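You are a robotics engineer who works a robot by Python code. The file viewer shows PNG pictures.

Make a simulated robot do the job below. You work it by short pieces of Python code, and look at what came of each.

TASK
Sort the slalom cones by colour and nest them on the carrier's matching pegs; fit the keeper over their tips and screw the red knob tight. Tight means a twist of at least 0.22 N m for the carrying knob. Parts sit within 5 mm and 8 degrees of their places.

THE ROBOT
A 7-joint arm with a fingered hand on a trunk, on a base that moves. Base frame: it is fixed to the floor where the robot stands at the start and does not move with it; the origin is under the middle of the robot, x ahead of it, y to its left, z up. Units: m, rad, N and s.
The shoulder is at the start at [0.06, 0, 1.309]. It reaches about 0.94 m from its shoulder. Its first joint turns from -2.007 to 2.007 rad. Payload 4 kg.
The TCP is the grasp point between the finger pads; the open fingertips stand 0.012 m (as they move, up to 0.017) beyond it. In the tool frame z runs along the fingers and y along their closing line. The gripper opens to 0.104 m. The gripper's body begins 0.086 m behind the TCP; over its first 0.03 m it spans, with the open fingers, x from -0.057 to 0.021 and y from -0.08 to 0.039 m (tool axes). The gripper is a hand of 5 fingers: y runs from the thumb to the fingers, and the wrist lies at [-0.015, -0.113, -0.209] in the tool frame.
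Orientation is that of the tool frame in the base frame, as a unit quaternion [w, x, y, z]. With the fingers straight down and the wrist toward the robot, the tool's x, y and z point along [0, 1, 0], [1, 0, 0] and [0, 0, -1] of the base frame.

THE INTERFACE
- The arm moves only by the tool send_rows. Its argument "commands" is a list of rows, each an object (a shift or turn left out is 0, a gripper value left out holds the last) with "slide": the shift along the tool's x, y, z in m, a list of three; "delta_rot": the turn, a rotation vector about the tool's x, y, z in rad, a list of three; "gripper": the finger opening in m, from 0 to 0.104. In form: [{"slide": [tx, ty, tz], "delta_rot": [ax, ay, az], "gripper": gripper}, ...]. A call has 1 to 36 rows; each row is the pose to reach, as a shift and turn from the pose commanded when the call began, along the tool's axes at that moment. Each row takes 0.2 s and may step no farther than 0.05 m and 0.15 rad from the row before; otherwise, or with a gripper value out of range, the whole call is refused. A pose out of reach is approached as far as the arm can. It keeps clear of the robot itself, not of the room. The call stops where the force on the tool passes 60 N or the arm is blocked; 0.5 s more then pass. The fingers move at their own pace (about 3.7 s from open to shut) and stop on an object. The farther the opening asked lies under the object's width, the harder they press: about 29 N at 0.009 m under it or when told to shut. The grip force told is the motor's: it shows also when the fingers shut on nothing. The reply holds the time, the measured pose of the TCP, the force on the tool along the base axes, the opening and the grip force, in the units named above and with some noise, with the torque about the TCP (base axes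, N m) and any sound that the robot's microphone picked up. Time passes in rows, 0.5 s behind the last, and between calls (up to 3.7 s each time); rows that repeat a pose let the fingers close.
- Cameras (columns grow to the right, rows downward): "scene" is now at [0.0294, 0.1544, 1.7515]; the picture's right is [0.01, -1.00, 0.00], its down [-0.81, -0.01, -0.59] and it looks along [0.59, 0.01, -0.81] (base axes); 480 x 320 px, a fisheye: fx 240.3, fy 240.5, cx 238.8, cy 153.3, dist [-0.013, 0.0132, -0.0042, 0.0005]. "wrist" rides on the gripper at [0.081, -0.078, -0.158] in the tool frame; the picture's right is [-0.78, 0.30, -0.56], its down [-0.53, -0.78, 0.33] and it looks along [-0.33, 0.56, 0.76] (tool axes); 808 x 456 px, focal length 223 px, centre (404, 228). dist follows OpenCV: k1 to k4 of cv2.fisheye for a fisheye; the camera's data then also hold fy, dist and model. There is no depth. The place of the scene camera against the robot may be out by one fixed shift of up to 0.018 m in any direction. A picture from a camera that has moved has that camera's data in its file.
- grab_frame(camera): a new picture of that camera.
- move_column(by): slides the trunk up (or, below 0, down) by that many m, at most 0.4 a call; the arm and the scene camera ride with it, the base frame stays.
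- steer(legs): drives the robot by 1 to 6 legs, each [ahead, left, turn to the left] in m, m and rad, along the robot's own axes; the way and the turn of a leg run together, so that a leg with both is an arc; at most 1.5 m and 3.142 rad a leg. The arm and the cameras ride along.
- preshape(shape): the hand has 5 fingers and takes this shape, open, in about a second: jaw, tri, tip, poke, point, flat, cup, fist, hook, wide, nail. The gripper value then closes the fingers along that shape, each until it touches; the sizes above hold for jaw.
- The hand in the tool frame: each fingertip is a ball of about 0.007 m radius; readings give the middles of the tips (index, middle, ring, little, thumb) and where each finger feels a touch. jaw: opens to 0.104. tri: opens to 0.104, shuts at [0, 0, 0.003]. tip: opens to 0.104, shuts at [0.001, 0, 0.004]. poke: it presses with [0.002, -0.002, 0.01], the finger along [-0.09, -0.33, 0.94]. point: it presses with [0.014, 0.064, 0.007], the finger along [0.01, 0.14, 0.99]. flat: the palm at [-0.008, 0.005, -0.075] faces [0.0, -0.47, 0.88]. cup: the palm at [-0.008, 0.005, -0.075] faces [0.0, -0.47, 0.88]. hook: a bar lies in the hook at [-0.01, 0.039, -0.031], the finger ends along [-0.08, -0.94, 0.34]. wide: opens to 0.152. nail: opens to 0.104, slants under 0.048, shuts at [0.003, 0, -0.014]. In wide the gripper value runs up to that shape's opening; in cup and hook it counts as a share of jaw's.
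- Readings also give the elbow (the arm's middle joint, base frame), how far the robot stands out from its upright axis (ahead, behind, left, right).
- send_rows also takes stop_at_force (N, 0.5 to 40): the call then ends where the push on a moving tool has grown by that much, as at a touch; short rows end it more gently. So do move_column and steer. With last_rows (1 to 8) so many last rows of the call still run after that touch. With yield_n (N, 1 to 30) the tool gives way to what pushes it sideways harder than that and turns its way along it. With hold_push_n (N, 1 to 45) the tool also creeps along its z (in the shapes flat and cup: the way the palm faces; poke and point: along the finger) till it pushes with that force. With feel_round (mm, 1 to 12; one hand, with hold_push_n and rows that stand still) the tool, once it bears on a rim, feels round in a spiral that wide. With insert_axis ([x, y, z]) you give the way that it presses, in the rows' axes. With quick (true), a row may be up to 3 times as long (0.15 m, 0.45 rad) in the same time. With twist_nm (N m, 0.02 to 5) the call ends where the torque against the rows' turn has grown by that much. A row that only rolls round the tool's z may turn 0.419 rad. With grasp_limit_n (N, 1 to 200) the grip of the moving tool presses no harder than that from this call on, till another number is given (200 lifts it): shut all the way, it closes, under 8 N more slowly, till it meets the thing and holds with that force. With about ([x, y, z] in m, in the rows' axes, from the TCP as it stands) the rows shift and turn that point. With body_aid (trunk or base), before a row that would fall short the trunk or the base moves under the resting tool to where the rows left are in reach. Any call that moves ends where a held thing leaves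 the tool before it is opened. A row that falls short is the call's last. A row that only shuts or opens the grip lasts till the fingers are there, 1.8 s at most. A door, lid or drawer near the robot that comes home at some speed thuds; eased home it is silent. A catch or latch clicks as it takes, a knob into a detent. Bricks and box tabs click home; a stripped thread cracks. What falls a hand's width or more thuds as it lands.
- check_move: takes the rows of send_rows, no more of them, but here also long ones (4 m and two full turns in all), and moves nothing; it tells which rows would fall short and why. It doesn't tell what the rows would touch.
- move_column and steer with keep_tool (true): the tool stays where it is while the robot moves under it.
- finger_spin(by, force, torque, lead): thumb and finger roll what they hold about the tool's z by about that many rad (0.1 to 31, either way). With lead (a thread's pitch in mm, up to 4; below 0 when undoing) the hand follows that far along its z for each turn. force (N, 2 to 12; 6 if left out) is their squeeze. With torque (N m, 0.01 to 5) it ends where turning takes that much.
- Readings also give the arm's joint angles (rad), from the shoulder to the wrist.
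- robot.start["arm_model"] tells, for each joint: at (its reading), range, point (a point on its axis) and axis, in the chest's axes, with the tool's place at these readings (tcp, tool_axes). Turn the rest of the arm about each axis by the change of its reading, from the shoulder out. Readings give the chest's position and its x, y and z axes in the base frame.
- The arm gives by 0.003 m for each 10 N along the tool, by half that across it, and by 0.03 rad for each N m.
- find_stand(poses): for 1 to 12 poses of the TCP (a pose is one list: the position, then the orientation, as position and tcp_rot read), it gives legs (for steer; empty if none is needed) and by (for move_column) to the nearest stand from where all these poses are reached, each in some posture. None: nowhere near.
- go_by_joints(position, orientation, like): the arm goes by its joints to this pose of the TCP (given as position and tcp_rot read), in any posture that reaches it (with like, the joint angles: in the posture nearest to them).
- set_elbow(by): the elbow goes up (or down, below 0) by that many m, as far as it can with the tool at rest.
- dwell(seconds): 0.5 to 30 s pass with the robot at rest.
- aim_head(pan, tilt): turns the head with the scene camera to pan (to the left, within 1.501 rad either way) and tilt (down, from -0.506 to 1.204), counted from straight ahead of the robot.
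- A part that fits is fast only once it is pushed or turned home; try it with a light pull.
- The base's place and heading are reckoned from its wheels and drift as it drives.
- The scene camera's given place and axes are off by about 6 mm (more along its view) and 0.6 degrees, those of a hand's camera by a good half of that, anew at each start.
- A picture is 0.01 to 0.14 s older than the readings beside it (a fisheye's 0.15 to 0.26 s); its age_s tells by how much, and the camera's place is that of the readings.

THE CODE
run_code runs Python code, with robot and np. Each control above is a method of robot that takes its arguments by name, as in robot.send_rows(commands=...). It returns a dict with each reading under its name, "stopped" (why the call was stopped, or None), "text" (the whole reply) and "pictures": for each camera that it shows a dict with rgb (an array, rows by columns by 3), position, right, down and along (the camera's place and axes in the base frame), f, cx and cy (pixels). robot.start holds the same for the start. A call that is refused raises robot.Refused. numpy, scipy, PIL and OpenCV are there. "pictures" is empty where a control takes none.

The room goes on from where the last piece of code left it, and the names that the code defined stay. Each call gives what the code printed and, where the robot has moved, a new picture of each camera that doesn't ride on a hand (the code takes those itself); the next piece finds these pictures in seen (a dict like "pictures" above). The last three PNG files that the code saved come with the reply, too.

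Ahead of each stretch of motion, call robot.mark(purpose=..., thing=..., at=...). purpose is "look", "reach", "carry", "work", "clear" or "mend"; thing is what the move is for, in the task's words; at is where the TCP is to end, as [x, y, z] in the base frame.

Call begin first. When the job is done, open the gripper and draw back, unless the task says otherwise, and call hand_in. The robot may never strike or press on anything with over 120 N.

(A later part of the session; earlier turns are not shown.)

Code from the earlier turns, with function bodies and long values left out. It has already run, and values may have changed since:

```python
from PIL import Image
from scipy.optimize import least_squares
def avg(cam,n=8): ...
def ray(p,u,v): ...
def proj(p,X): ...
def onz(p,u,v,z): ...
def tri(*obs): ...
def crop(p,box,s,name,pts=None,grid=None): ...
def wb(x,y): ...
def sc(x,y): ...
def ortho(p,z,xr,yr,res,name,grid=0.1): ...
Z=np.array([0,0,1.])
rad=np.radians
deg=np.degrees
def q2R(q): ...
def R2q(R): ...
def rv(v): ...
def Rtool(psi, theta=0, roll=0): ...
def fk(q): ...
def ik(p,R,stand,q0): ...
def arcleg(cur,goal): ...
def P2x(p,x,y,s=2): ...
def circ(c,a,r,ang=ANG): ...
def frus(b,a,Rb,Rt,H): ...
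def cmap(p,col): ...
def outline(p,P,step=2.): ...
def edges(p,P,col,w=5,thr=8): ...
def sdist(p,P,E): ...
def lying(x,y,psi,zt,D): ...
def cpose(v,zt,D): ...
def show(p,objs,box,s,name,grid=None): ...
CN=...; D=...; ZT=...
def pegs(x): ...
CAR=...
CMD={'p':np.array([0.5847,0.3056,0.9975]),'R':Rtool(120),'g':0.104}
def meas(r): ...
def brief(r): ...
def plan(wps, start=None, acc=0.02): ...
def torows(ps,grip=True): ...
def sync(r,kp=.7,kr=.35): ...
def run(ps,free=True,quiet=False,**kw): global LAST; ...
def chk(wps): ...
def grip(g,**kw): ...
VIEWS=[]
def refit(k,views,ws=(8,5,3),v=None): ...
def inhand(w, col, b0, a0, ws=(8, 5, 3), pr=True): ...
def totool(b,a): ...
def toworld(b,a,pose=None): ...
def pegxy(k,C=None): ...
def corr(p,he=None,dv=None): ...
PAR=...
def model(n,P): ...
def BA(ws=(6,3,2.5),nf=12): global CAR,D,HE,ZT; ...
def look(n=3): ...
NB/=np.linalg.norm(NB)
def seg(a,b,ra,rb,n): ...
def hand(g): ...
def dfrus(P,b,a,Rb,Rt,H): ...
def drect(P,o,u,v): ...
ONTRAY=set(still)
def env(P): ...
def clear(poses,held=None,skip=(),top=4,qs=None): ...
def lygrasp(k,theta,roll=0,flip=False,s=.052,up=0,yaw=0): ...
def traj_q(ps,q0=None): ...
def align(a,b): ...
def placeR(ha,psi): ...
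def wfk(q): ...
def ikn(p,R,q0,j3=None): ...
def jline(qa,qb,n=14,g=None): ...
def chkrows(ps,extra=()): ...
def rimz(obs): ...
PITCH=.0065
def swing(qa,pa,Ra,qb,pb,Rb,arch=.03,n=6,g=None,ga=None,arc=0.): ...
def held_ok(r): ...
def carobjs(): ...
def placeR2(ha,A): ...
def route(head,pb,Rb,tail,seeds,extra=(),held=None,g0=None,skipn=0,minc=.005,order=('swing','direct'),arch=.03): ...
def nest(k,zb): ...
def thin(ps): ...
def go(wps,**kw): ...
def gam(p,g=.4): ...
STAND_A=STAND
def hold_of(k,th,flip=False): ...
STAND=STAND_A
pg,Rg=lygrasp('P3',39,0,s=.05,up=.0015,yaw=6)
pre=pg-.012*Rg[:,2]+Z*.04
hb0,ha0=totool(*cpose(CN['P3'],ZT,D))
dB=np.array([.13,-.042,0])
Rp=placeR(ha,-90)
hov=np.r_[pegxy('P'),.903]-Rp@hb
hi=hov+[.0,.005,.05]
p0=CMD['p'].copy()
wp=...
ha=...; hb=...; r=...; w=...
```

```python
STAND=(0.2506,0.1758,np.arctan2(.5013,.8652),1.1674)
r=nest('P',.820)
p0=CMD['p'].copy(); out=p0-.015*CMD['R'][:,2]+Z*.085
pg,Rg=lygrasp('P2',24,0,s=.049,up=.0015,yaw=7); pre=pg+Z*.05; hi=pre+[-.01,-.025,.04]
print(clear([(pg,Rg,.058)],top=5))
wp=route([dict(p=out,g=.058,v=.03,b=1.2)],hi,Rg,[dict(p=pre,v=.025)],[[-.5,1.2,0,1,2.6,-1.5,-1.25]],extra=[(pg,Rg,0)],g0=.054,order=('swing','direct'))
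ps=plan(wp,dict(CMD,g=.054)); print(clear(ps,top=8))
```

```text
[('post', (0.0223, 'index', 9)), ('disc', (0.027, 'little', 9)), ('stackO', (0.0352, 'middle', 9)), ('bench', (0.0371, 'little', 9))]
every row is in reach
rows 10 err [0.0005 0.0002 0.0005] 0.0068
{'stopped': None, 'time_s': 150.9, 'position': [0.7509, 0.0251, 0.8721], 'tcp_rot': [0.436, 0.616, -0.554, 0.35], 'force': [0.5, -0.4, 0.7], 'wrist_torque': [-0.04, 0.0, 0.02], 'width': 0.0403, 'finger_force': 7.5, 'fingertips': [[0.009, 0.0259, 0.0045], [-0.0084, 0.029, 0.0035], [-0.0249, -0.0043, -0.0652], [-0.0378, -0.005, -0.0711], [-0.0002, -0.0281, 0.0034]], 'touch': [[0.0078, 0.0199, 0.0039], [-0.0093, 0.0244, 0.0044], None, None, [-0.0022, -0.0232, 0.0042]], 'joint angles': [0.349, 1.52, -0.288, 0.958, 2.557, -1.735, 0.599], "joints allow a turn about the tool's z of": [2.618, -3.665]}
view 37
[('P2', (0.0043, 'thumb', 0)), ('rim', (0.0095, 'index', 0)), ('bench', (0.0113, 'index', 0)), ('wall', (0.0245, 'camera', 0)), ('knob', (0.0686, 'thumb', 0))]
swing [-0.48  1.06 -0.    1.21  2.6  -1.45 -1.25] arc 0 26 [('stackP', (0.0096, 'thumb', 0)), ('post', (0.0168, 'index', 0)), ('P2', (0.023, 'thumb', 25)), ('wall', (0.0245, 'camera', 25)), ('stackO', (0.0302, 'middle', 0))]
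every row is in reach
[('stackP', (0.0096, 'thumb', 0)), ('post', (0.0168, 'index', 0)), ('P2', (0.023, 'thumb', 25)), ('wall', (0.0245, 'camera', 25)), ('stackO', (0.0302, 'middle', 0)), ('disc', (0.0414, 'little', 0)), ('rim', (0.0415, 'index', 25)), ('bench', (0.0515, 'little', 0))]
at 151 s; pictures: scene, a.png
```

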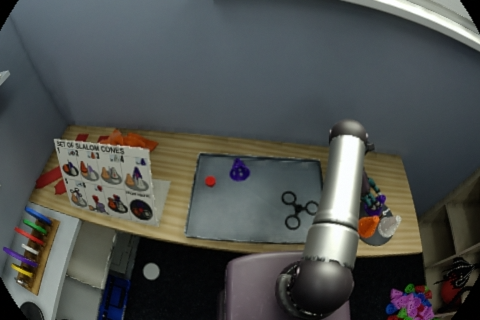

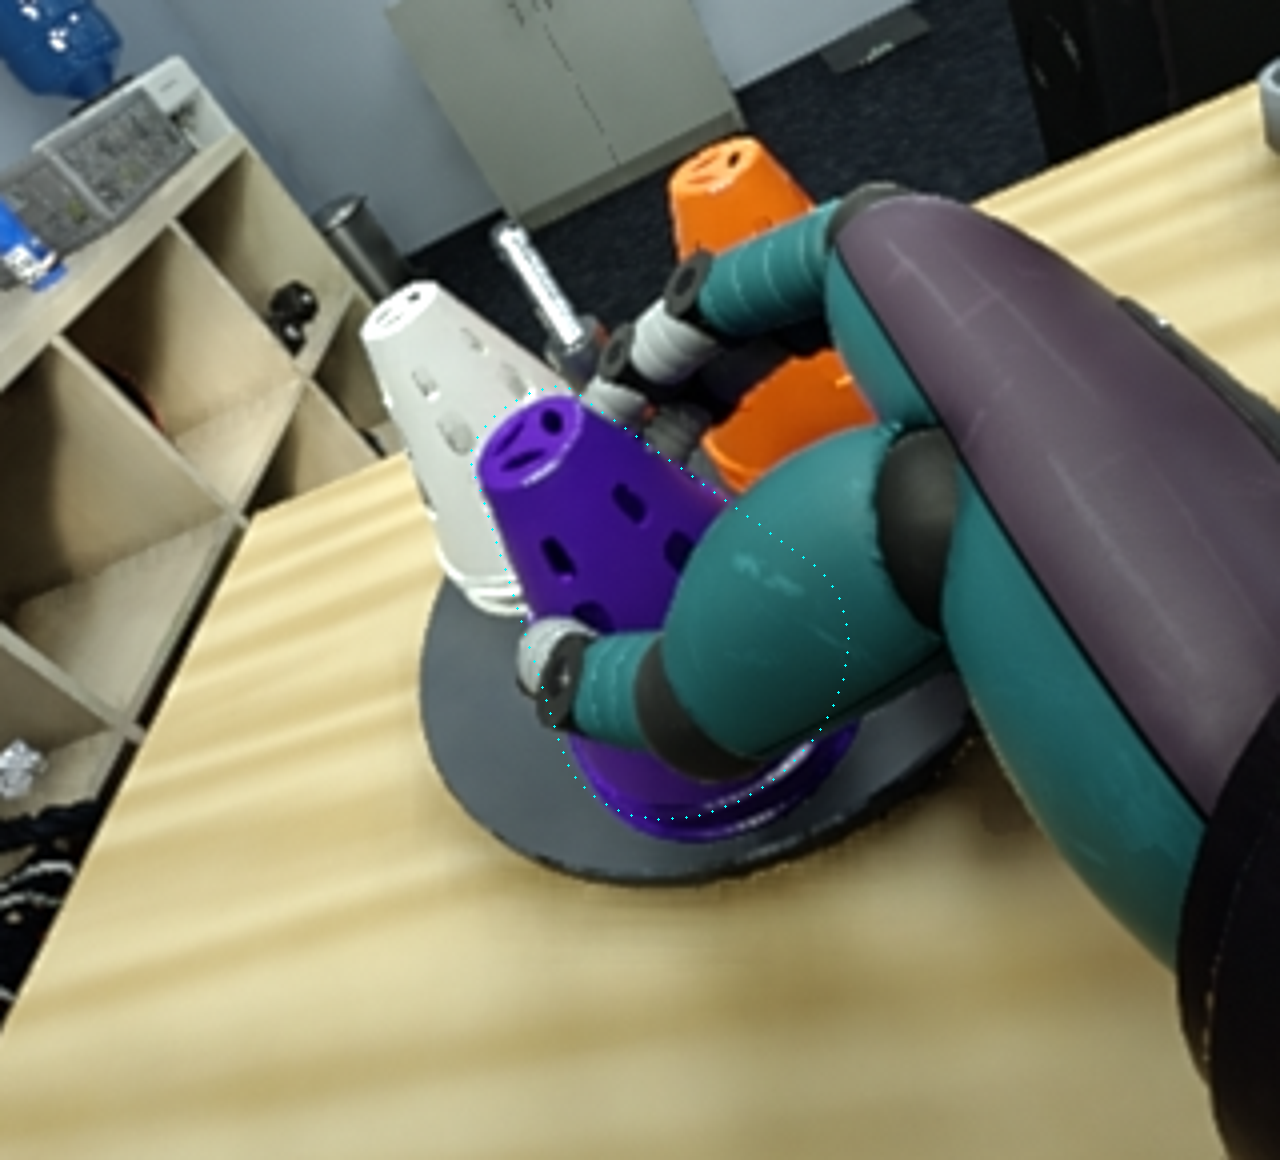

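```python
robot.mark(purpose='clear',thing='second purple cone',at=list(p0))
grip(.054,quiet=True)
robot.mark(purpose='reach',thing='last purple cone',at=list(pg))
r=go(wp)
w=look(); v=refit('P2',[w])
show(w,[frus(*cpose(CN[k],ZT,D),*D) for k in ONTRAY]+carobjs(),(0,0,808,456),2,'a.png')
```

```text
rows 26 err [ 0.0031  0.0001 -0.    ] 0.011
{'stopped': None, 'time_s': 158.6, 'position': [0.6516, 0.582, 0.8775], 'tcp_rot': [0.079, 0.909, 0.362, -0.193], 'force': [0.7, 0.1, 0.2], 'wrist_torque': [-0.03, 0.01, 0.0], 'width': 0.0569, 'finger_force': 0.1, 'fingertips': [[0.0092, 0.0357, 0.0038], [-0.0091, 0.0367, 0.004], [-0.0249, -0.0067, -0.0564], [-0.0364, -0.0093, -0.0627], [0.0005, -0.0362, 0.003]], 'joint angles': [-0.239, 1.26, 0.496, 1.042, 2.189, -1.635, -1.08], "joints allow a turn about the tool's z of": [0.524, -2.094]}
view 38
P2 [0.6073 0.5519] [37.] was [0.6104 0.553 ] [37.1] res 0.28 67
at 159 s; pictures: scene, a.png
```

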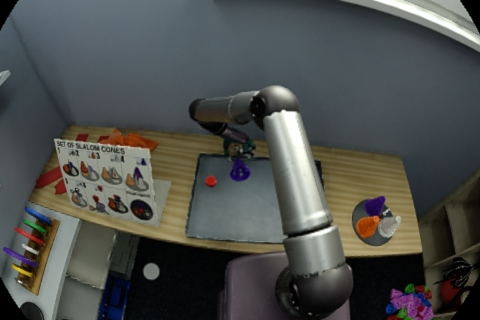

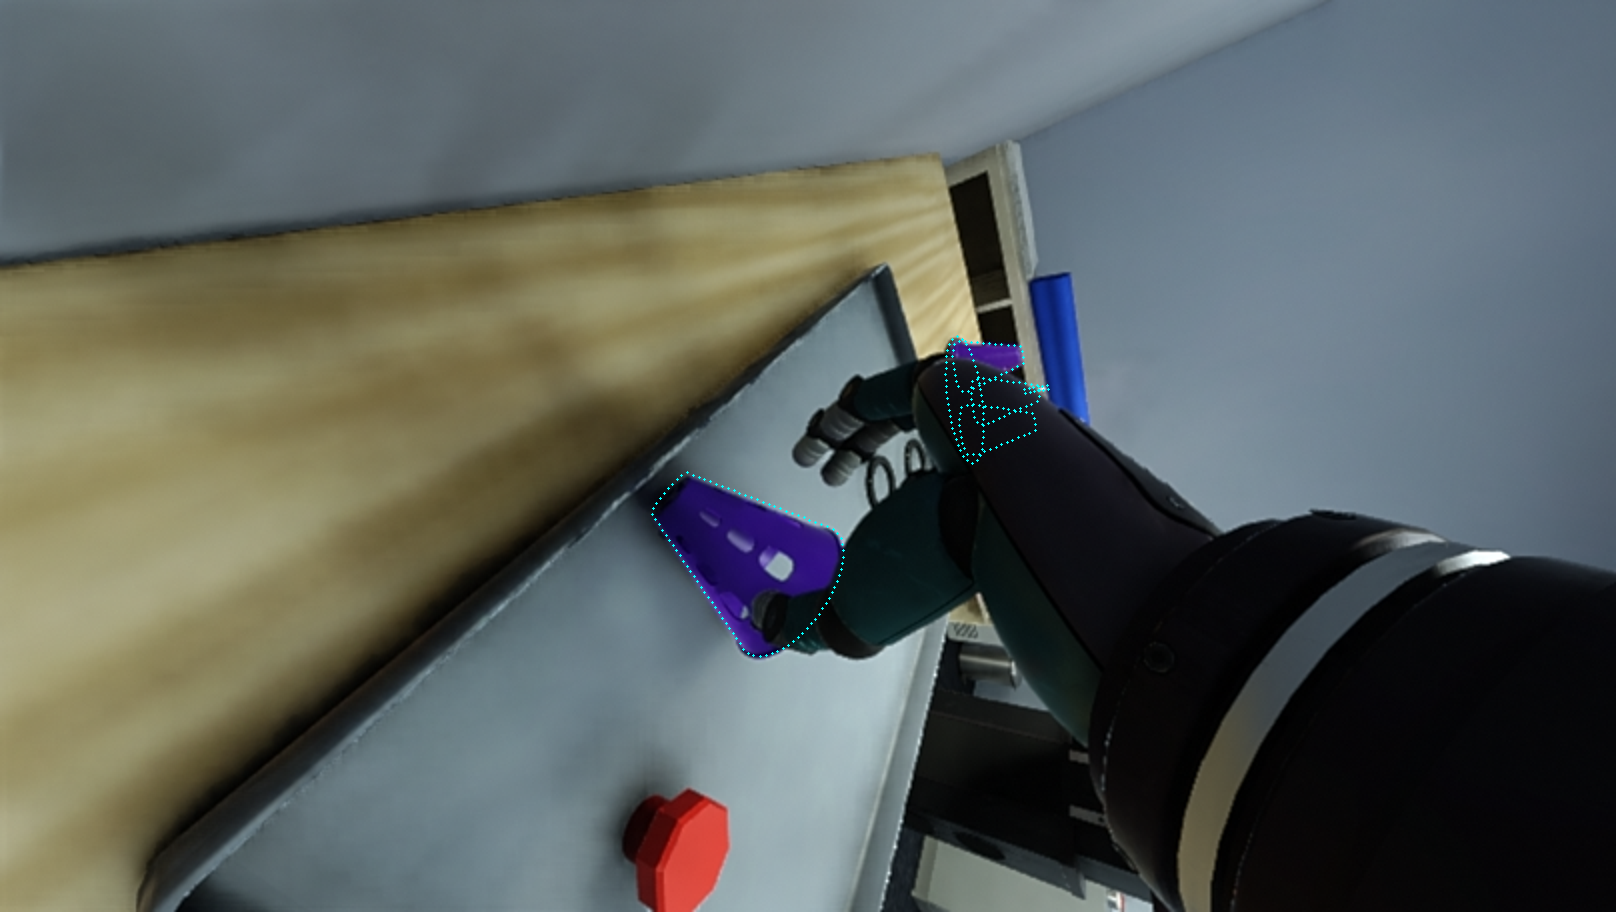

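```python
CN['P2']=v; pg,Rg=lygrasp('P2',27,0,s=.05,up=.0015,yaw=7); print(clear([(pg,Rg,.058)],top=5))
r=go([dict(p=pg,R=Rg,v=.015)])
assert np.linalg.norm(r['force'])<3 and not r['off']
r=grip(.031); assert held_ok(r)
w=look(); hb0,ha0=totool(*cpose(CN['P2'],ZT,D)); print(hb0.round(4),ha0.round(3)); hb,ha=inhand(w,'P',hb0,ha0,ws=(5,3))
if np.linalg.norm(hb-hb0)>.008: hb,ha=hb0,ha0
ONTRAY.discard('P2')
Rp=placeR(ha,-88); hov=np.r_[pegxy('P'),.909]-Rp@hb; hi=hov+[.005,.008,.03]; p0=CMD['p'].copy()
print('at the end',clear([(hov-Z*.083,Rp,.054)],top=7))
wp=route([dict(p=p0+[-.002,0,.025],v=.015),dict(p=p0+[-.015,-.02,.09],v=.037,b=1.2)],hi,Rp,[dict(p=hov,v=.02)],[[.3,1.3,-.3,1.1,2.5,-1.8,.75]],extra=[(hov-Z*.086,Rp,0)],held=(hb,ha),skipn=3,minc=.008)
if wp:
    robot.mark(purpose='carry',thing='last purple cone to the purple peg',at=list(hov-Z*.083))
    r=go(wp)
    w=look(); hb,ha=inhand(w,'P',hb,ha,ws=(5,3))
    show(w,[frus(*toworld(hb,ha),*D)]+carobjs(),(280,150,600,440),4,'a.png')
```

```text
[('P2', (0.0046, 'thumb', 0)), ('rim', (0.0105, 'index', 0)), ('bench', (0.0106, 'index', 0)), ('wall', (0.021, 'camera', 0)), ('knob', (0.0668, 'thumb', 0))]
rows 5 err [ 0.0005  0.0002 -0.0002] 0.0016
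{'stopped': None, 'time_s': 160.1, 'position': [0.6468, 0.5817, 0.827], 'tcp_rot': [0.088, 0.902, 0.364, -0.216], 'force': [-0.7, -0.7, 1.2], 'wrist_torque': [0.01, 0.03, 0.02], 'width': 0.0569, 'finger_force': 0.0, 'fingertips': [[0.0092, 0.0357, 0.0038], [-0.0091, 0.0367, 0.004], [-0.0249, -0.0067, -0.0564], [-0.0364, -0.0093, -0.0627], [0.0005, -0.0362, 0.003]], 'joint angles': [-0.276, 1.386, 0.457, 0.941, 2.197, -1.621, -1.115], "joints allow a turn about the tool's z of": [0.524, -1.92]}
rows 1 err [ 0.0001 -0.      0.    ] 0.0011
{'stopped': None, 'time_s': 161.3, 'position': [0.6467, 0.5816, 0.8271], 'tcp_rot': [0.088, 0.902, 0.364, -0.216], 'force': [0.1, 0.3, -0.1], 'mean force': [0.27, 0.2, 0.04], 'wrist_torque': [-0.03, -0.01, 0.02], 'width': 0.0407, 'finger_force': 7.8, 'fingertips': [[0.0093, 0.0263, 0.0044], [-0.0075, 0.0291, 0.0041], [-0.0234, -0.0076, -0.0611], [-0.0361, -0.0077, -0.0675], [0.0005, -0.0276, 0.0031]], 'touch': [[0.007, 0.0203, 0.0041], [-0.0096, 0.0237, 0.0035], None, None, [-0.0019, -0.0225, 0.0028]], 'joint angles': [-0.274, 1.386, 0.457, 0.942, 2.197, -1.621, -1.115], "joints allow a turn about the tool's z of": [0.524, -1.92]}
view 39
[-0.0488 -0.006   0.0122] [ 0.981  0.115 -0.154]
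in hand: base [-0.0467 -0.0021  0.0144] axis [ 0.958  0.02  -0.287] world axis [ 0.722  0.668 -0.178] world base [0.6106 0.5497 0.8355] res 0.22 42
at the end [('stackP', (0.006, 'middle', 0)), ('post', (0.0089, 'index', 0)), ('stackO', (0.0212, 'middle', 0)), ('disc', (0.023, 'little', 0)), ('bench', (0.0331, 'little', 0)), ('stackW', (0.0465, 'middle', 0)), ('wall', (0.0629, 'wrist', 0))]
swing [ 0.29  1.23 -0.3   1.2   2.47 -1.71  0.7 ] arc 0 27 [('post', (0.013, 'held', 23)), ('stackP', (0.0287, 'held', 23)), ('wall', (0.0379, 'camera', 0)), ('stackO', (0.0459, 'held', 23)), ('stackW', (0.0459, 'held', 23))]
every row is in reach
rows 27 err [ 0.0006  0.001  -0.0005] 0.0071
{'stopped': None, 'time_s': 168.0, 'position': [0.7499, 0.0219, 0.9574], 'tcp_rot': [0.421, 0.583, -0.55, 0.423], 'force': [-0.2, -0.3, -0.4], 'wrist_torque': [0.0, 0.05, -0.02], 'width': 0.0401, 'finger_force': 7.9, 'fingertips': [[0.0093, 0.0263, 0.0044], [-0.0075, 0.0291, 0.0041], [-0.0251, -0.0051, -0.0649], [-0.037, -0.0064, -0.0711], [0.0005, -0.0276, 0.0031]], 'touch': [[0.0085, 0.02, 0.004], [-0.0085, 0.0244, 0.0044], None, None, [-0.0023, -0.0229, 0.003]], 'joint angles': [0.293, 1.292, -0.323, 1.196, 2.496, -1.663, 0.712], "joints allow a turn about the tool's z of": [2.618, -3.84]}
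view 40
in hand: base [-0.0491 -0.0052  0.0125] axis [ 0.978  0.182 -0.105] world axis [-0.15  -0.185  0.971] world base [0.7537 0.0241 0.9067] res 0.36 56
at 168 s; pictures: scene, a.png
```

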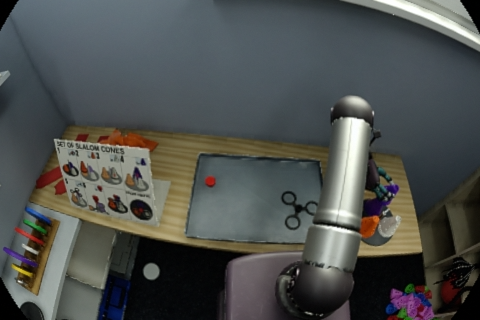

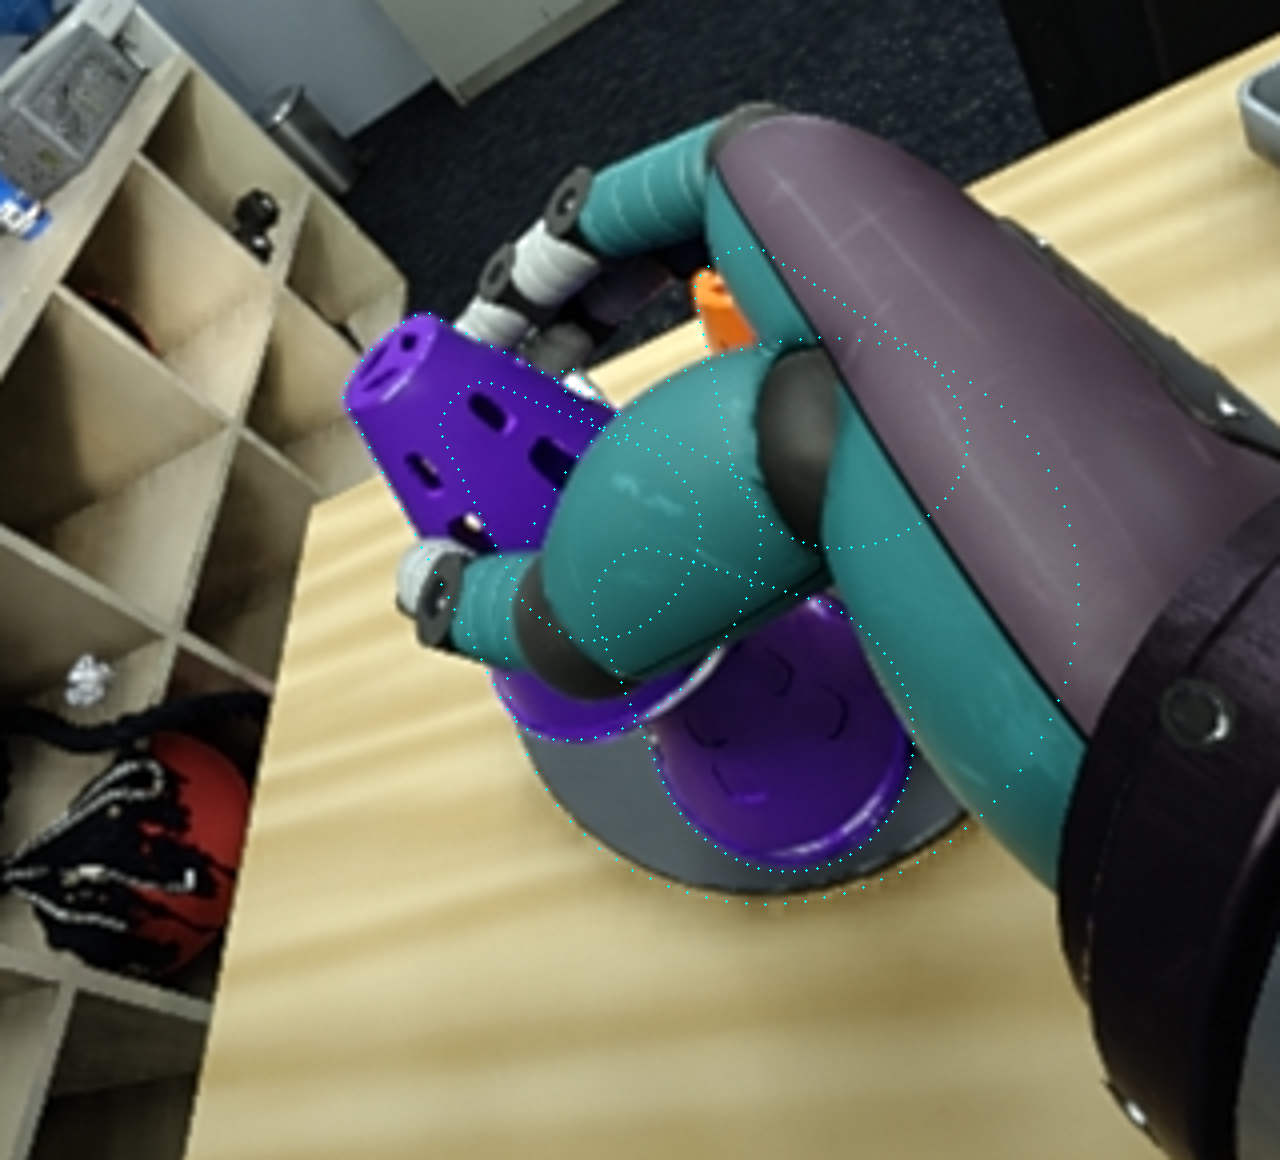

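```python
PAR['pitch']=np.array([PITCH])
def carfit(obs,ws=(6,4,3),free=(0,1)):
    P=dict(PAR); C0=CAR.copy(); x=np.zeros(len(free))
    def mk(x): C=C0.copy(); C[list(free)]+=x; P['CAR']=C; return P
    for w_ in ws:
        Es={(i,n):edges(corr(VIEWS[i]),*model(n,mk(x)),w_) for i,ns in obs.items() for n in ns}
        s=least_squares(lambda x:np.concatenate([sdist(corr(VIEWS[i]),model(n,mk(x))[0],E) for (i,n),E in Es.items()]),x,loss='cauchy',f_scale=.7,x_scale='jac'); x=s.x
    print(list(obs),x.round(4),np.median(abs(s.fun)).round(2),len(s.fun)); return mk(x)['CAR']
carfit({35:['disc','stkO3','stkW3']}); carfit({36:['disc','stkP1']}); carfit({37:['disc','stkO3','stkW3']}); carfit({40:['disc','stkP2']})
CARB=carfit({36:['disc','stkP1'],37:['disc','stkO3','stkW3'],40:['disc','stkP2']})
ims=[]
for b_,a_ in ((hb,ha),(hb0,ha0)):
    b,a=toworld(b_,a_); crop(w,(350,215,490,345),6,'a.png',pts=np.vstack([proj(w,frus(b,a,*D))])); ims.append(np.array(Image.open('a.png')))
Image.fromarray(np.hstack(ims)).save('a.png')
```

```text
[35] [ 0.0005 -0.0014] 0.73 209
[36] [-0.0001  0.    ] 0.5 139
[37] [0.0005 0.0001] 0.73 141
[40] [-0.0012 -0.001 ] 0.26 89
[36, 37, 40] [-0.0005 -0.0008] 0.74 378
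at 168 s; pictures: a.png
```

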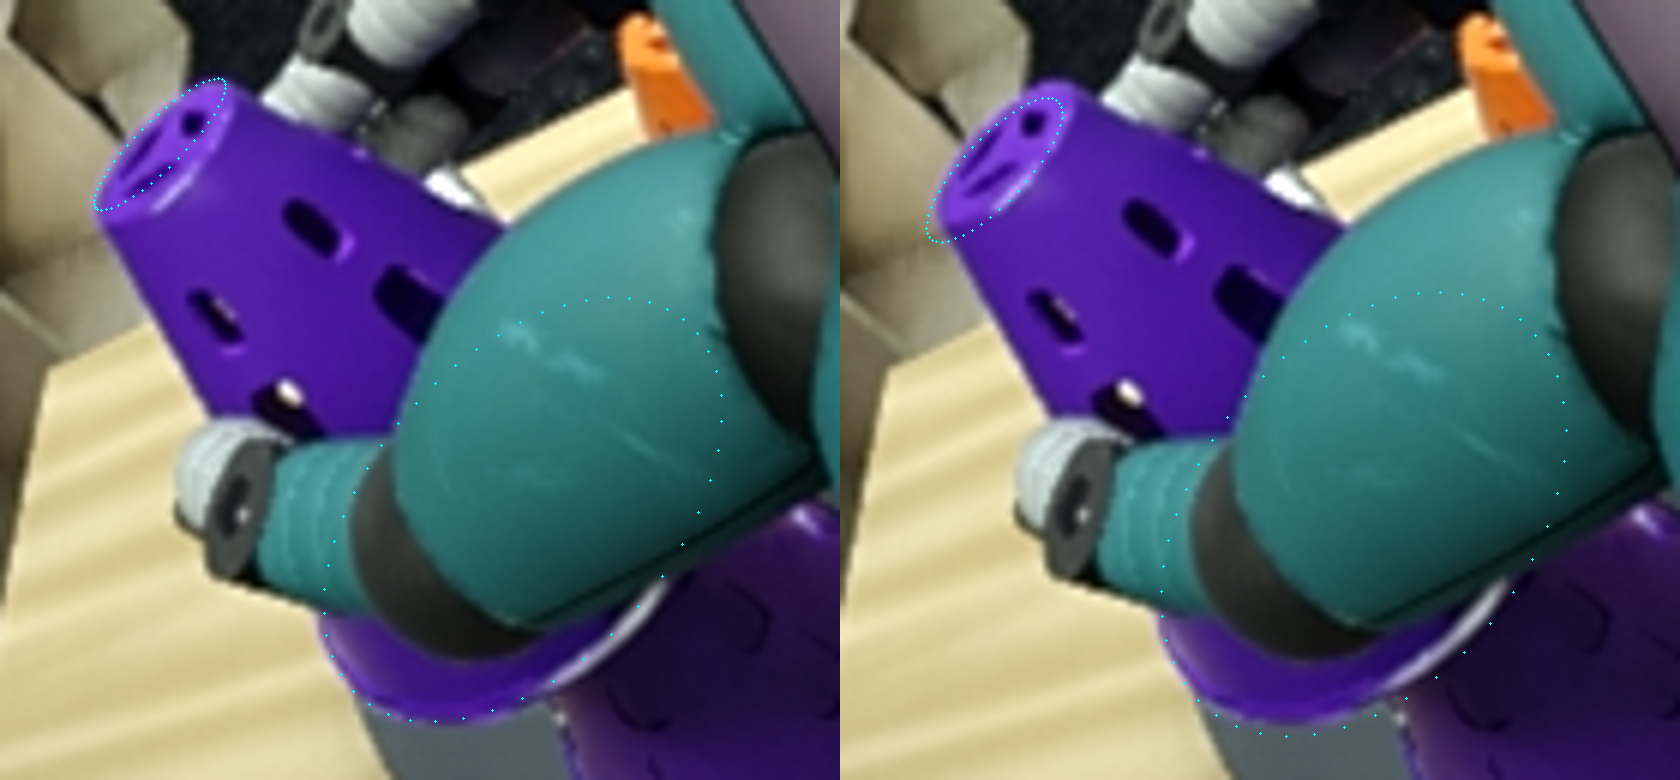

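```python
CAR=CARB; PAR['CAR']=CAR.copy()
ha=np.array([.972,.135,-.19]); ha/=np.linalg.norm(ha); hb=np.array([-.048,-.0055,.0125])
r=nest('P',.827)
```

```text
[('disc', (0.0213, 'little', 6)), ('post', (0.0232, 'middle', 6)), ('bench', (0.0314, 'little', 6)), ('stackO', (0.035, 'middle', 6))]
every row is in reach
rows 7 err [ 0.0008 -0.001  -0.0006] 0.0042
{'stopped': None, 'time_s': 169.8, 'position': [0.7519, 0.0219, 0.8762], 'tcp_rot': [0.479, 0.581, -0.506, 0.42], 'force': [0.1, 0.4, 0.3], 'wrist_torque': [-0.03, 0.02, -0.02], 'width': 0.0401, 'finger_force': 7.5, 'fingertips': [[0.0093, 0.0263, 0.0044], [-0.0075, 0.0291, 0.0041], [-0.0251, -0.0051, -0.0649], [-0.037, -0.0064, -0.0711], [0.0005, -0.0276, 0.0031]], 'touch': [[0.008, 0.0201, 0.0033], [-0.0095, 0.0243, 0.004], None, None, [-0.0015, -0.023, 0.0026]], 'joint angles': [0.321, 1.595, -0.311, 0.93, 2.475, -1.784, 0.73], "joints allow a turn about the tool's z of": [2.443, -3.84]}
view 41
at 170 s; pictures: scene, a.png
```

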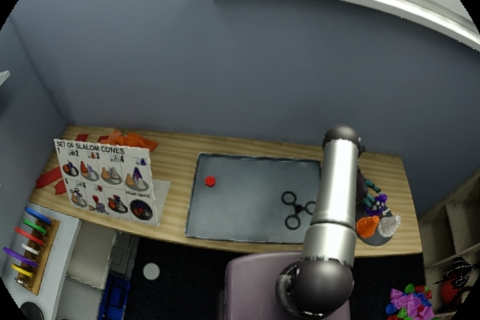

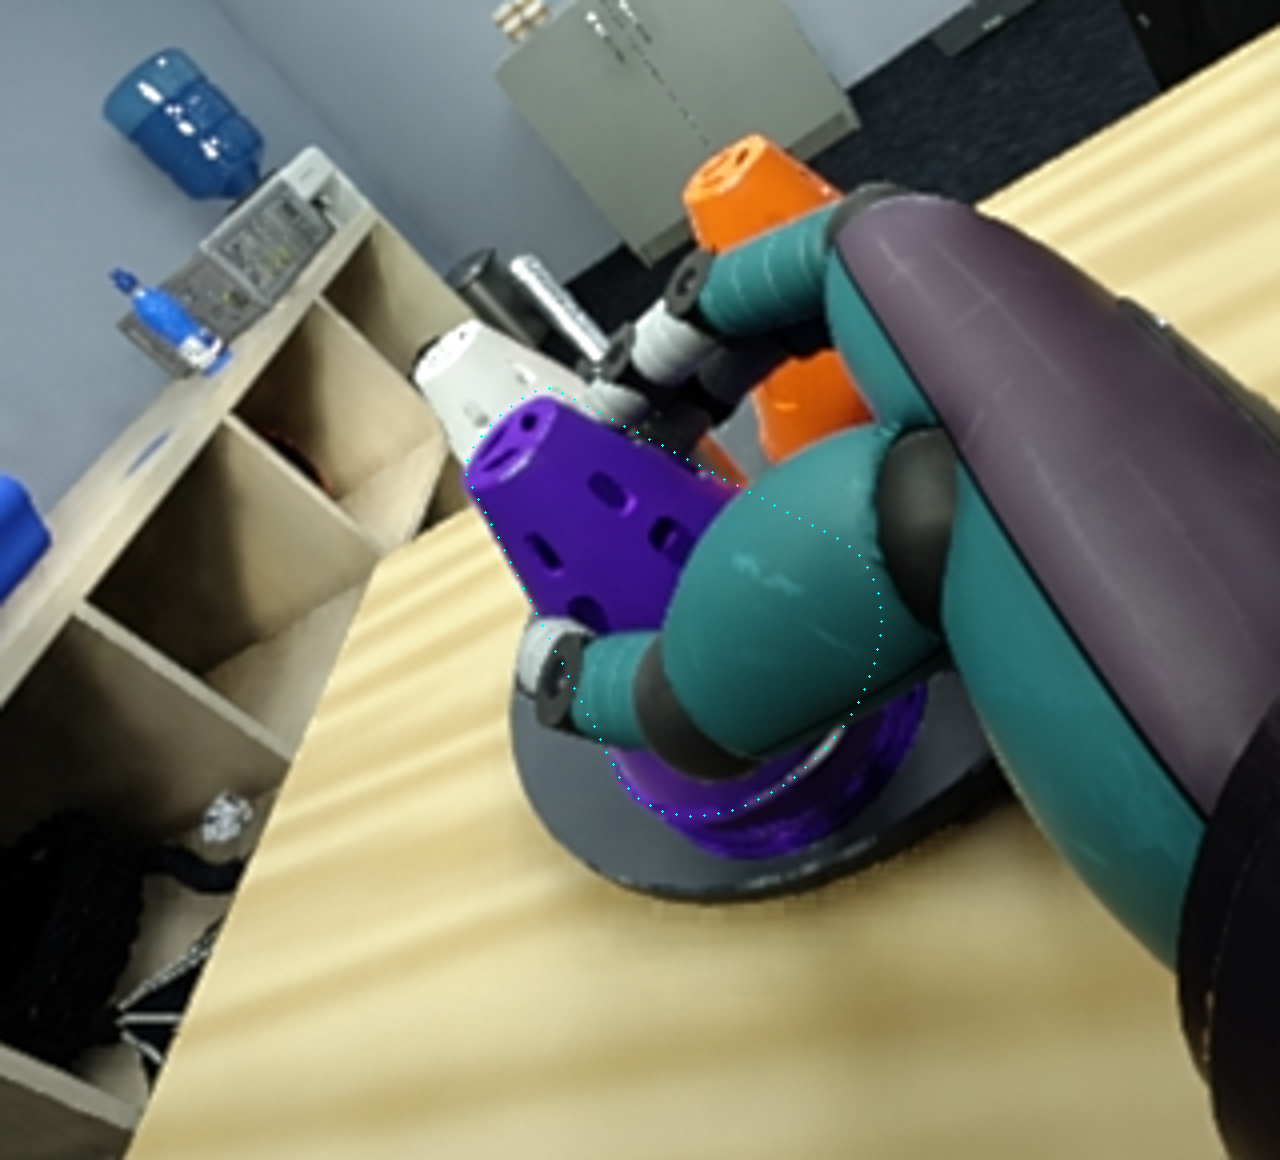

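```python
def kparts(x):
    cx,cy,a0,rp,Ro,Ri,t,rh,hh,ro=x; o={}
    for i in range(3):
        c=np.array([cx+rp*np.cos(a0+i*2*np.pi/3),cy+rp*np.sin(a0+i*2*np.pi/3),ZT]); o['ring%d'%i]=frus(c,Z,Ro,Ro,t); o['in%d'%i]=circ(c+Z*t,Z,Ri)
    o['hub']=frus([cx,cy,ZT],Z,rh,rh,hh); o['top']=circ([cx,cy,ZT+hh],Z,rh); o['hole']=circ([cx,cy,ZT+hh],Z,ro); return o
hole=tri(P2x(corr(VIEWS[0]),645,588),(corr(VIEWS[1]),280+340/5-.5,225+295/5-.5),P2x(corr(VIEWS[8]),483,788)); print('hole',hole)
k1=onz(corr(VIEWS[1]),339,250,ZT+.003); KP=np.array([*hole[0][:2],np.arctan2(*(k1-hole[0])[1::-1]),.056,.029,.021,.004,.013,hole[0][2]-ZT,.004])
vs=(0,1,8,29,21)
for w_ in (8,4,3):
    ns=['ring0','ring1','ring2','hub']; Es={(i,n):edges(corr(VIEWS[i]),kparts(KP)[n],'K',w_) for i in vs for n in ns}
    fr=[0,1,2,3,4,6,7]
    def mk(x): K=KP.copy(); K[fr]=x; return K
    s=least_squares(lambda x:np.concatenate([sdist(corr(VIEWS[i]),kparts(mk(x))[n],E) for (i,n),E in Es.items()]),KP[fr],loss='cauchy',f_scale=.8,x_scale='jac'); KP=mk(s.x)
print(KP.round(4),deg(KP[2]),np.median(abs(s.fun)))
show(corr(VIEWS[8]),list(kparts(KP).values()),(100,230,350,456),4,'a.png')
def octa(c,r,a0): a=a0+np.arange(8)*np.pi/4+np.pi/8; return np.array(c)+r/np.cos(np.pi/8)*np.stack([np.cos(a),np.sin(a),0*a],1)
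def nparts(x,z0=None):
    cx,cy,a0,rf,h0,h1,rs=x; z0=ZT if z0 is None else z0
    return {'head':np.vstack([octa([cx,cy,z0+h0],rf,a0),octa([cx,cy,z0+h1-.0015],rf,a0),octa([cx,cy,z0+h1],rf-.0015,a0)]),'stem':frus([cx,cy,z0],Z,rs,rs,h0)}
best=None; vs=(1,3,13,14,17,25,33)
for a0 in (0,15,30):
    NP=np.array([.529,.633,rad(a0),.02,.017,.032,.012])
    for w_ in (8,4,3):
        Es={(i,n):edges(corr(VIEWS[i]),P,'R',w_,5) for i in vs for n,P in nparts(NP).items()}
        s=least_squares(lambda x:np.concatenate([sdist(corr(VIEWS[i]),nparts(x)[n],E) for (i,n),E in Es.items()]),NP,loss='cauchy',f_scale=.8,x_scale='jac',max_nfev=20); NP=s.x
    print(NP.round(4),deg(NP[2]),np.median(abs(s.fun)))
    if best is None or np.median(abs(s.fun))<best[0]: best=(np.median(abs(s.fun)),NP)
NP=best[1]
show(corr(VIEWS[33]),list(nparts(NP).values()),(360,20,430,85),9,'b.png'); i1=np.array(Image.open('b.png'))
show(corr(VIEWS[14]),list(nparts(NP).values()),(355,325,425,390),9,'b.png'); Image.fromarray(np.hstack([i1,np.array(Image.open('b.png'))])).save('b.png')
def cp(i,x0,y0,s,x,y): return (corr(VIEWS[i]),x0+x/s-.5,y0+y/s-.5)
print('stud top',tri(cp(7,200,100,4,817,316),cp(12,250,130,4,309,421),cp(20,150,100,4,851,484),cp(24,250,130,4,221,508),cp(28,250,130,4,238,543),cp(32,260,170,4,833,648),cp(16,250,130,4,408,381)))
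print('stud top B',tri(cp(37,250,130,4,505,231),cp(41,250,130,4,522,262),cp(20,150,100,4,851,484)))
print('shoulder',tri(cp(7,200,100,4,727,400),cp(12,250,130,4,400,513),cp(20,150,100,4,771,553),cp(24,250,130,4,323,610),cp(28,250,130,4,342,637)))
```

```text
hole (array([0.6053, 0.3006, 0.8211]), [0.0007, 0.0006, 0.0002])
[0.6047 0.3    1.1096 0.0558 0.0285 0.021  0.0065 0.0138 0.0191 0.004 ] 63.57447721867698 0.5114602490862694
[ 0.5304  0.6323 -0.1593  0.0183  0.0195  0.0342  0.0117] -9.124999168194508 0.5179939533873679
[0.5304 0.6323 0.6247 0.0183 0.0195 0.0342 0.0117] 35.79032304624249 0.5172495377119048
[0.5304 0.6323 0.6282 0.0183 0.0195 0.0342 0.0117] 35.99472878912502 0.5052720739178085
stud top (array([ 0.7   , -0.0021,  0.9212]), [0.0005, 0.0003, 0.0008, 0.0009, 0.0003, 0.0004, 0.0005])
stud top B (array([ 0.6997, -0.0025,  0.9194]), [0.0002, 0.0003, 0.0004])
shoulder (array([ 0.7   , -0.0018,  0.8885]), [0.0002, 0.0003, 0.0009, 0.0007, 0.0001])
at 170 s; pictures: a.png, b.png
```

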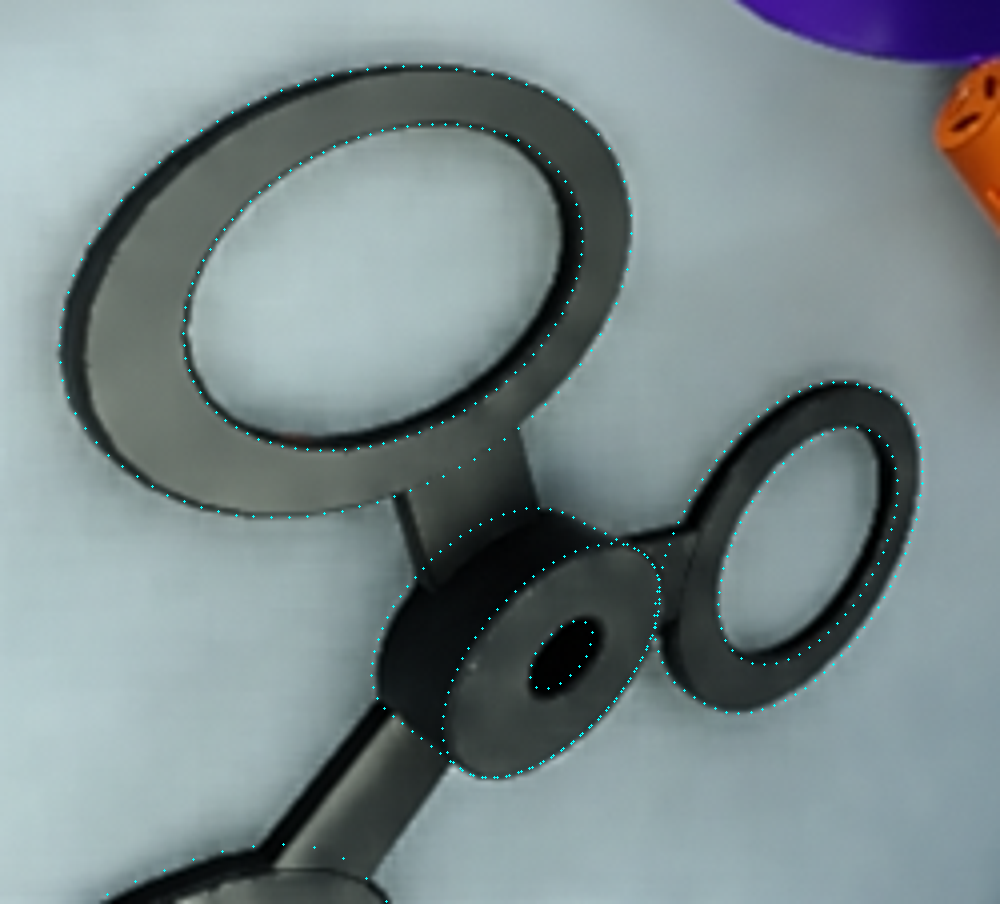

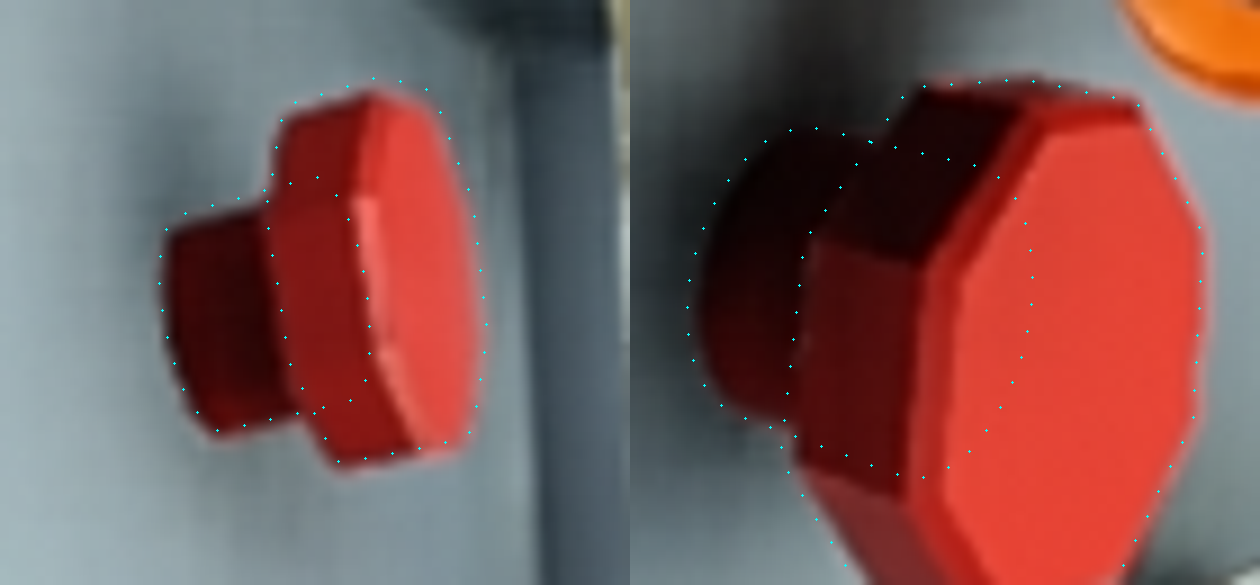

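```python
for psi in (-86.4,-26.4,33.6,93.6):
    for sd in ([0,.8,-.3,2,2.4,-1,0],[0,.8,0,2,-.6,1,2]):
        q,e_=ikn([KP[0],KP[1],.819],Rtool(psi),np.array(sd)); q2,e2=ikn([.7,-.002,.91],Rtool(psi-39),q); print(psi,q.round(2),round(e_,3),'->',q2.round(2),round(e2,3))
for psi in (-54,-9,36,81,126):
    q,e_=ikn([NP[0],NP[1],.833],Rtool(psi),np.array([0,.8,0,2,2.4,-1,-.5])); q2,e2=ikn([.7,-.002,.94],Rtool(psi),q); print('knob',psi,q.round(2),round(e_,3),'->',q2.round(2),round(e2,3),clear([(np.array([NP[0],NP[1],.86]),Rtool(psi),.05)],qs=[q],top=2,skip=('knob','bench','rim')))
crop(corr(VIEWS[24]),(285,240,355,305),9,'b.png'); i1=np.array(Image.open('b.png')); crop(corr(VIEWS[20]),(315,200,385,265),9,'b.png'); Image.fromarray(np.hstack([i1,np.array(Image.open('b.png'))])).save('b.png')
for i in (20,24): c=corr(VIEWS[i]); print(i,'mm per px',((np.array([.7,-.002,.915])-c['position'])@c['along'])/223*1000)
```

```text
-86.4 [ 0.58  1.08  0.42  1.73  2.86 -1.05  0.44] 0.0 -> [ 1.28  1.09  0.48  1.26  2.86 -1.52  0.35] 0.0
-86.4 [ 0.    1.05 -0.31  1.73  0.44  1.1   3.  ] 0.0 -> [ 0.72  1.09 -0.49  1.26  0.44  1.56  3.  ] 0.0
-26.4 [-0.13  0.99 -0.14  1.85  2.86 -0.88 -0.32] 0.0 -> [ 0.72  0.93 -0.14  1.47  2.82 -1.26 -0.55] 0.0
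-26.4 [-0.01  0.98 -0.    1.85 -0.42  0.92  2.93] 0.0 -> [ 0.81  0.93 -0.    1.47 -0.43  1.28  2.66] 0.0
33.6 [-0.44  0.96 -0.3   2.18  1.92 -0.41 -0.17] 0.0 -> [ 0.51  0.77 -0.3   1.9   2.3  -0.6  -0.94] 0.0
33.6 [-0.4   0.95 -0.26  2.18 -1.26  0.45  3.  ] 0.0 -> [ 0.55  0.76 -0.26  1.9  -0.89  0.62  2.23] 0.0
93.6 [-0.18  1.   -0.3   2.42  0.09 -0.83  0.47] 0.0 -> [ 0.74  0.67 -0.3   2.13 -0.17 -0.28  0.41] 0.0
93.6 [ 0.39  0.98  0.2   2.42 -2.83  0.92  3.  ] 0.0 -> [ 1.18  0.66  0.2   2.13 -2.6   0.34  2.65] 0.0
knob -54 [-0.22  1.33  0.55  1.04  2.86 -1.46  0.56] 0.0 -> [ 1.16  0.91  0.55  1.56  2.26 -1.44 -0.36] 0.0 [('wall', (0.0873, 'wrist', 0)), ('leaflet', (0.1311, 'palm', 0))]
knob -9 [-0.56  1.25  0.15  1.07  2.86 -1.47 -0.11] 0.0 -> [ 0.87  0.68  0.15  1.88  2.08 -0.88 -0.81] 0.0 [('leaflet', (0.0645, 'wrist', 0)), ('wall', (0.0971, 'camera', 0))]
knob 36 [-0.76  1.13  0.    1.35  2.59 -1.16 -0.56] 0.0 -> [ 0.9   0.57  0.    2.12  1.28 -0.35 -0.78] 0.0 [('leaflet', (0.0086, 'wrist', 0)), ('wall', (0.153, 'camera', 0))]
knob 81 [-0.79  1.    0.    1.7   2.02 -0.73 -0.7 ] 0.0 -> [ 1.15  0.58 -0.    2.09  1.98  0.3  -2.38] 0.0 [('leaflet', (0.0292, 'camera', 0)), ('wall', (0.1897, 'index', 0))]
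knob 126 [-0.65  0.93  0.    1.93  0.86 -0.42 -0.36] 0.0 -> [ 1.26  0.7   0.    1.83  1.02  0.76 -2.19] 0.0 [('leaflet', (0.0804, 'camera', 0)), ('wall', (0.1871, 'middle', 0))]
20 mm per px 0.5737748176885203
24 mm per px 0.7381086582244597
at 170 s; pictures: b.png
```

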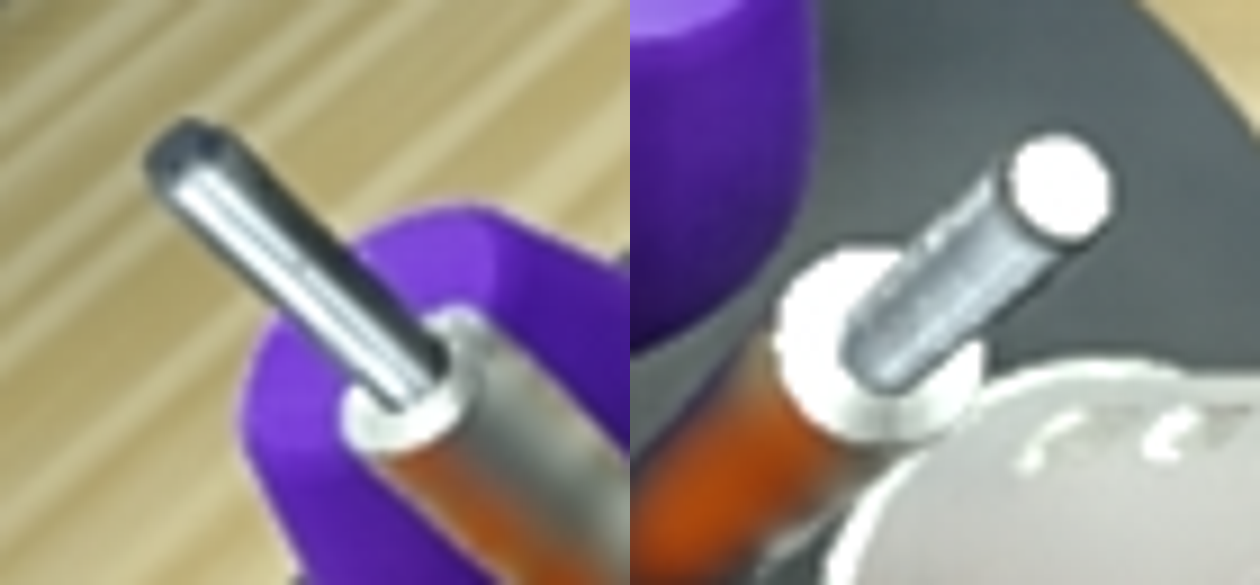

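```python
KEEP=np.array([KP[0],KP[1],ZT]); Rg=Rtool(deg(KP[2])-30); pg=np.array([KP[0],KP[1],.8185]); pre=pg+Z*.03
p0=CMD['p'].copy(); out=p0-.015*CMD['R'][:,2]+Z*.085
wp=route([dict(p=out,g=.056,v=.03,b=1.2)],pre+Z*.06,Rg,[dict(p=pre,g=.041,v=.025)],[[-.4,.8,-.3,2.2,1.9,-.5,-.2]],extra=[(pg,Rg,0)],g0=.054,order=('swing','direct'))
if wp:
    robot.mark(purpose='clear',thing='last purple cone',at=list(p0))
    grip(.054,quiet=True)
    robot.mark(purpose='reach',thing='keeper',at=list(pg))
    r=go(wp)
    w=look(); show(w,list(kparts(KP).values())+carobjs(),(250,170,570,400),4,'a.png')
    S=avg('scene',8); crop(S,(330,180,420,260),10,'b.png')
```

```text
swing [-0.42  0.63 -0.3   2.27  2.16 -0.57 -0.54] arc 0 25 [('stackP', (0.0081, 'middle', 0)), ('post', (0.0166, 'middle', 0)), ('keeper', (0.0168, 'middle', 24)), ('stackO', (0.0299, 'middle', 0)), ('disc', (0.0349, 'little', 0))]
every row is in reach
rows 25 err [-0.0008  0.0015  0.0013] 0.0059
{'stopped': None, 'time_s': 176.8, 'position': [0.6039, 0.3015, 0.8498], 'tcp_rot': [-0.002, 0.958, 0.287, -0.001], 'force': [-1.2, 0.0, 0.3], 'wrist_torque': [0.0, 0.0, -0.02], 'width': 0.0411, 'finger_force': 0.2, 'fingertips': [[0.0092, 0.0265, 0.0039], [-0.0095, 0.027, 0.0032], [-0.0243, -0.0071, -0.055], [-0.0361, -0.009, -0.0621], [0.0001, -0.0283, 0.0027]], 'joint angles': [0.009, 0.826, 0.161, 2.225, 1.705, -0.768, -0.131], "joints allow a turn about the tool's z of": [4.712, -6.283]}
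view 42
at 177 s; pictures: scene, a.png, b.png
```

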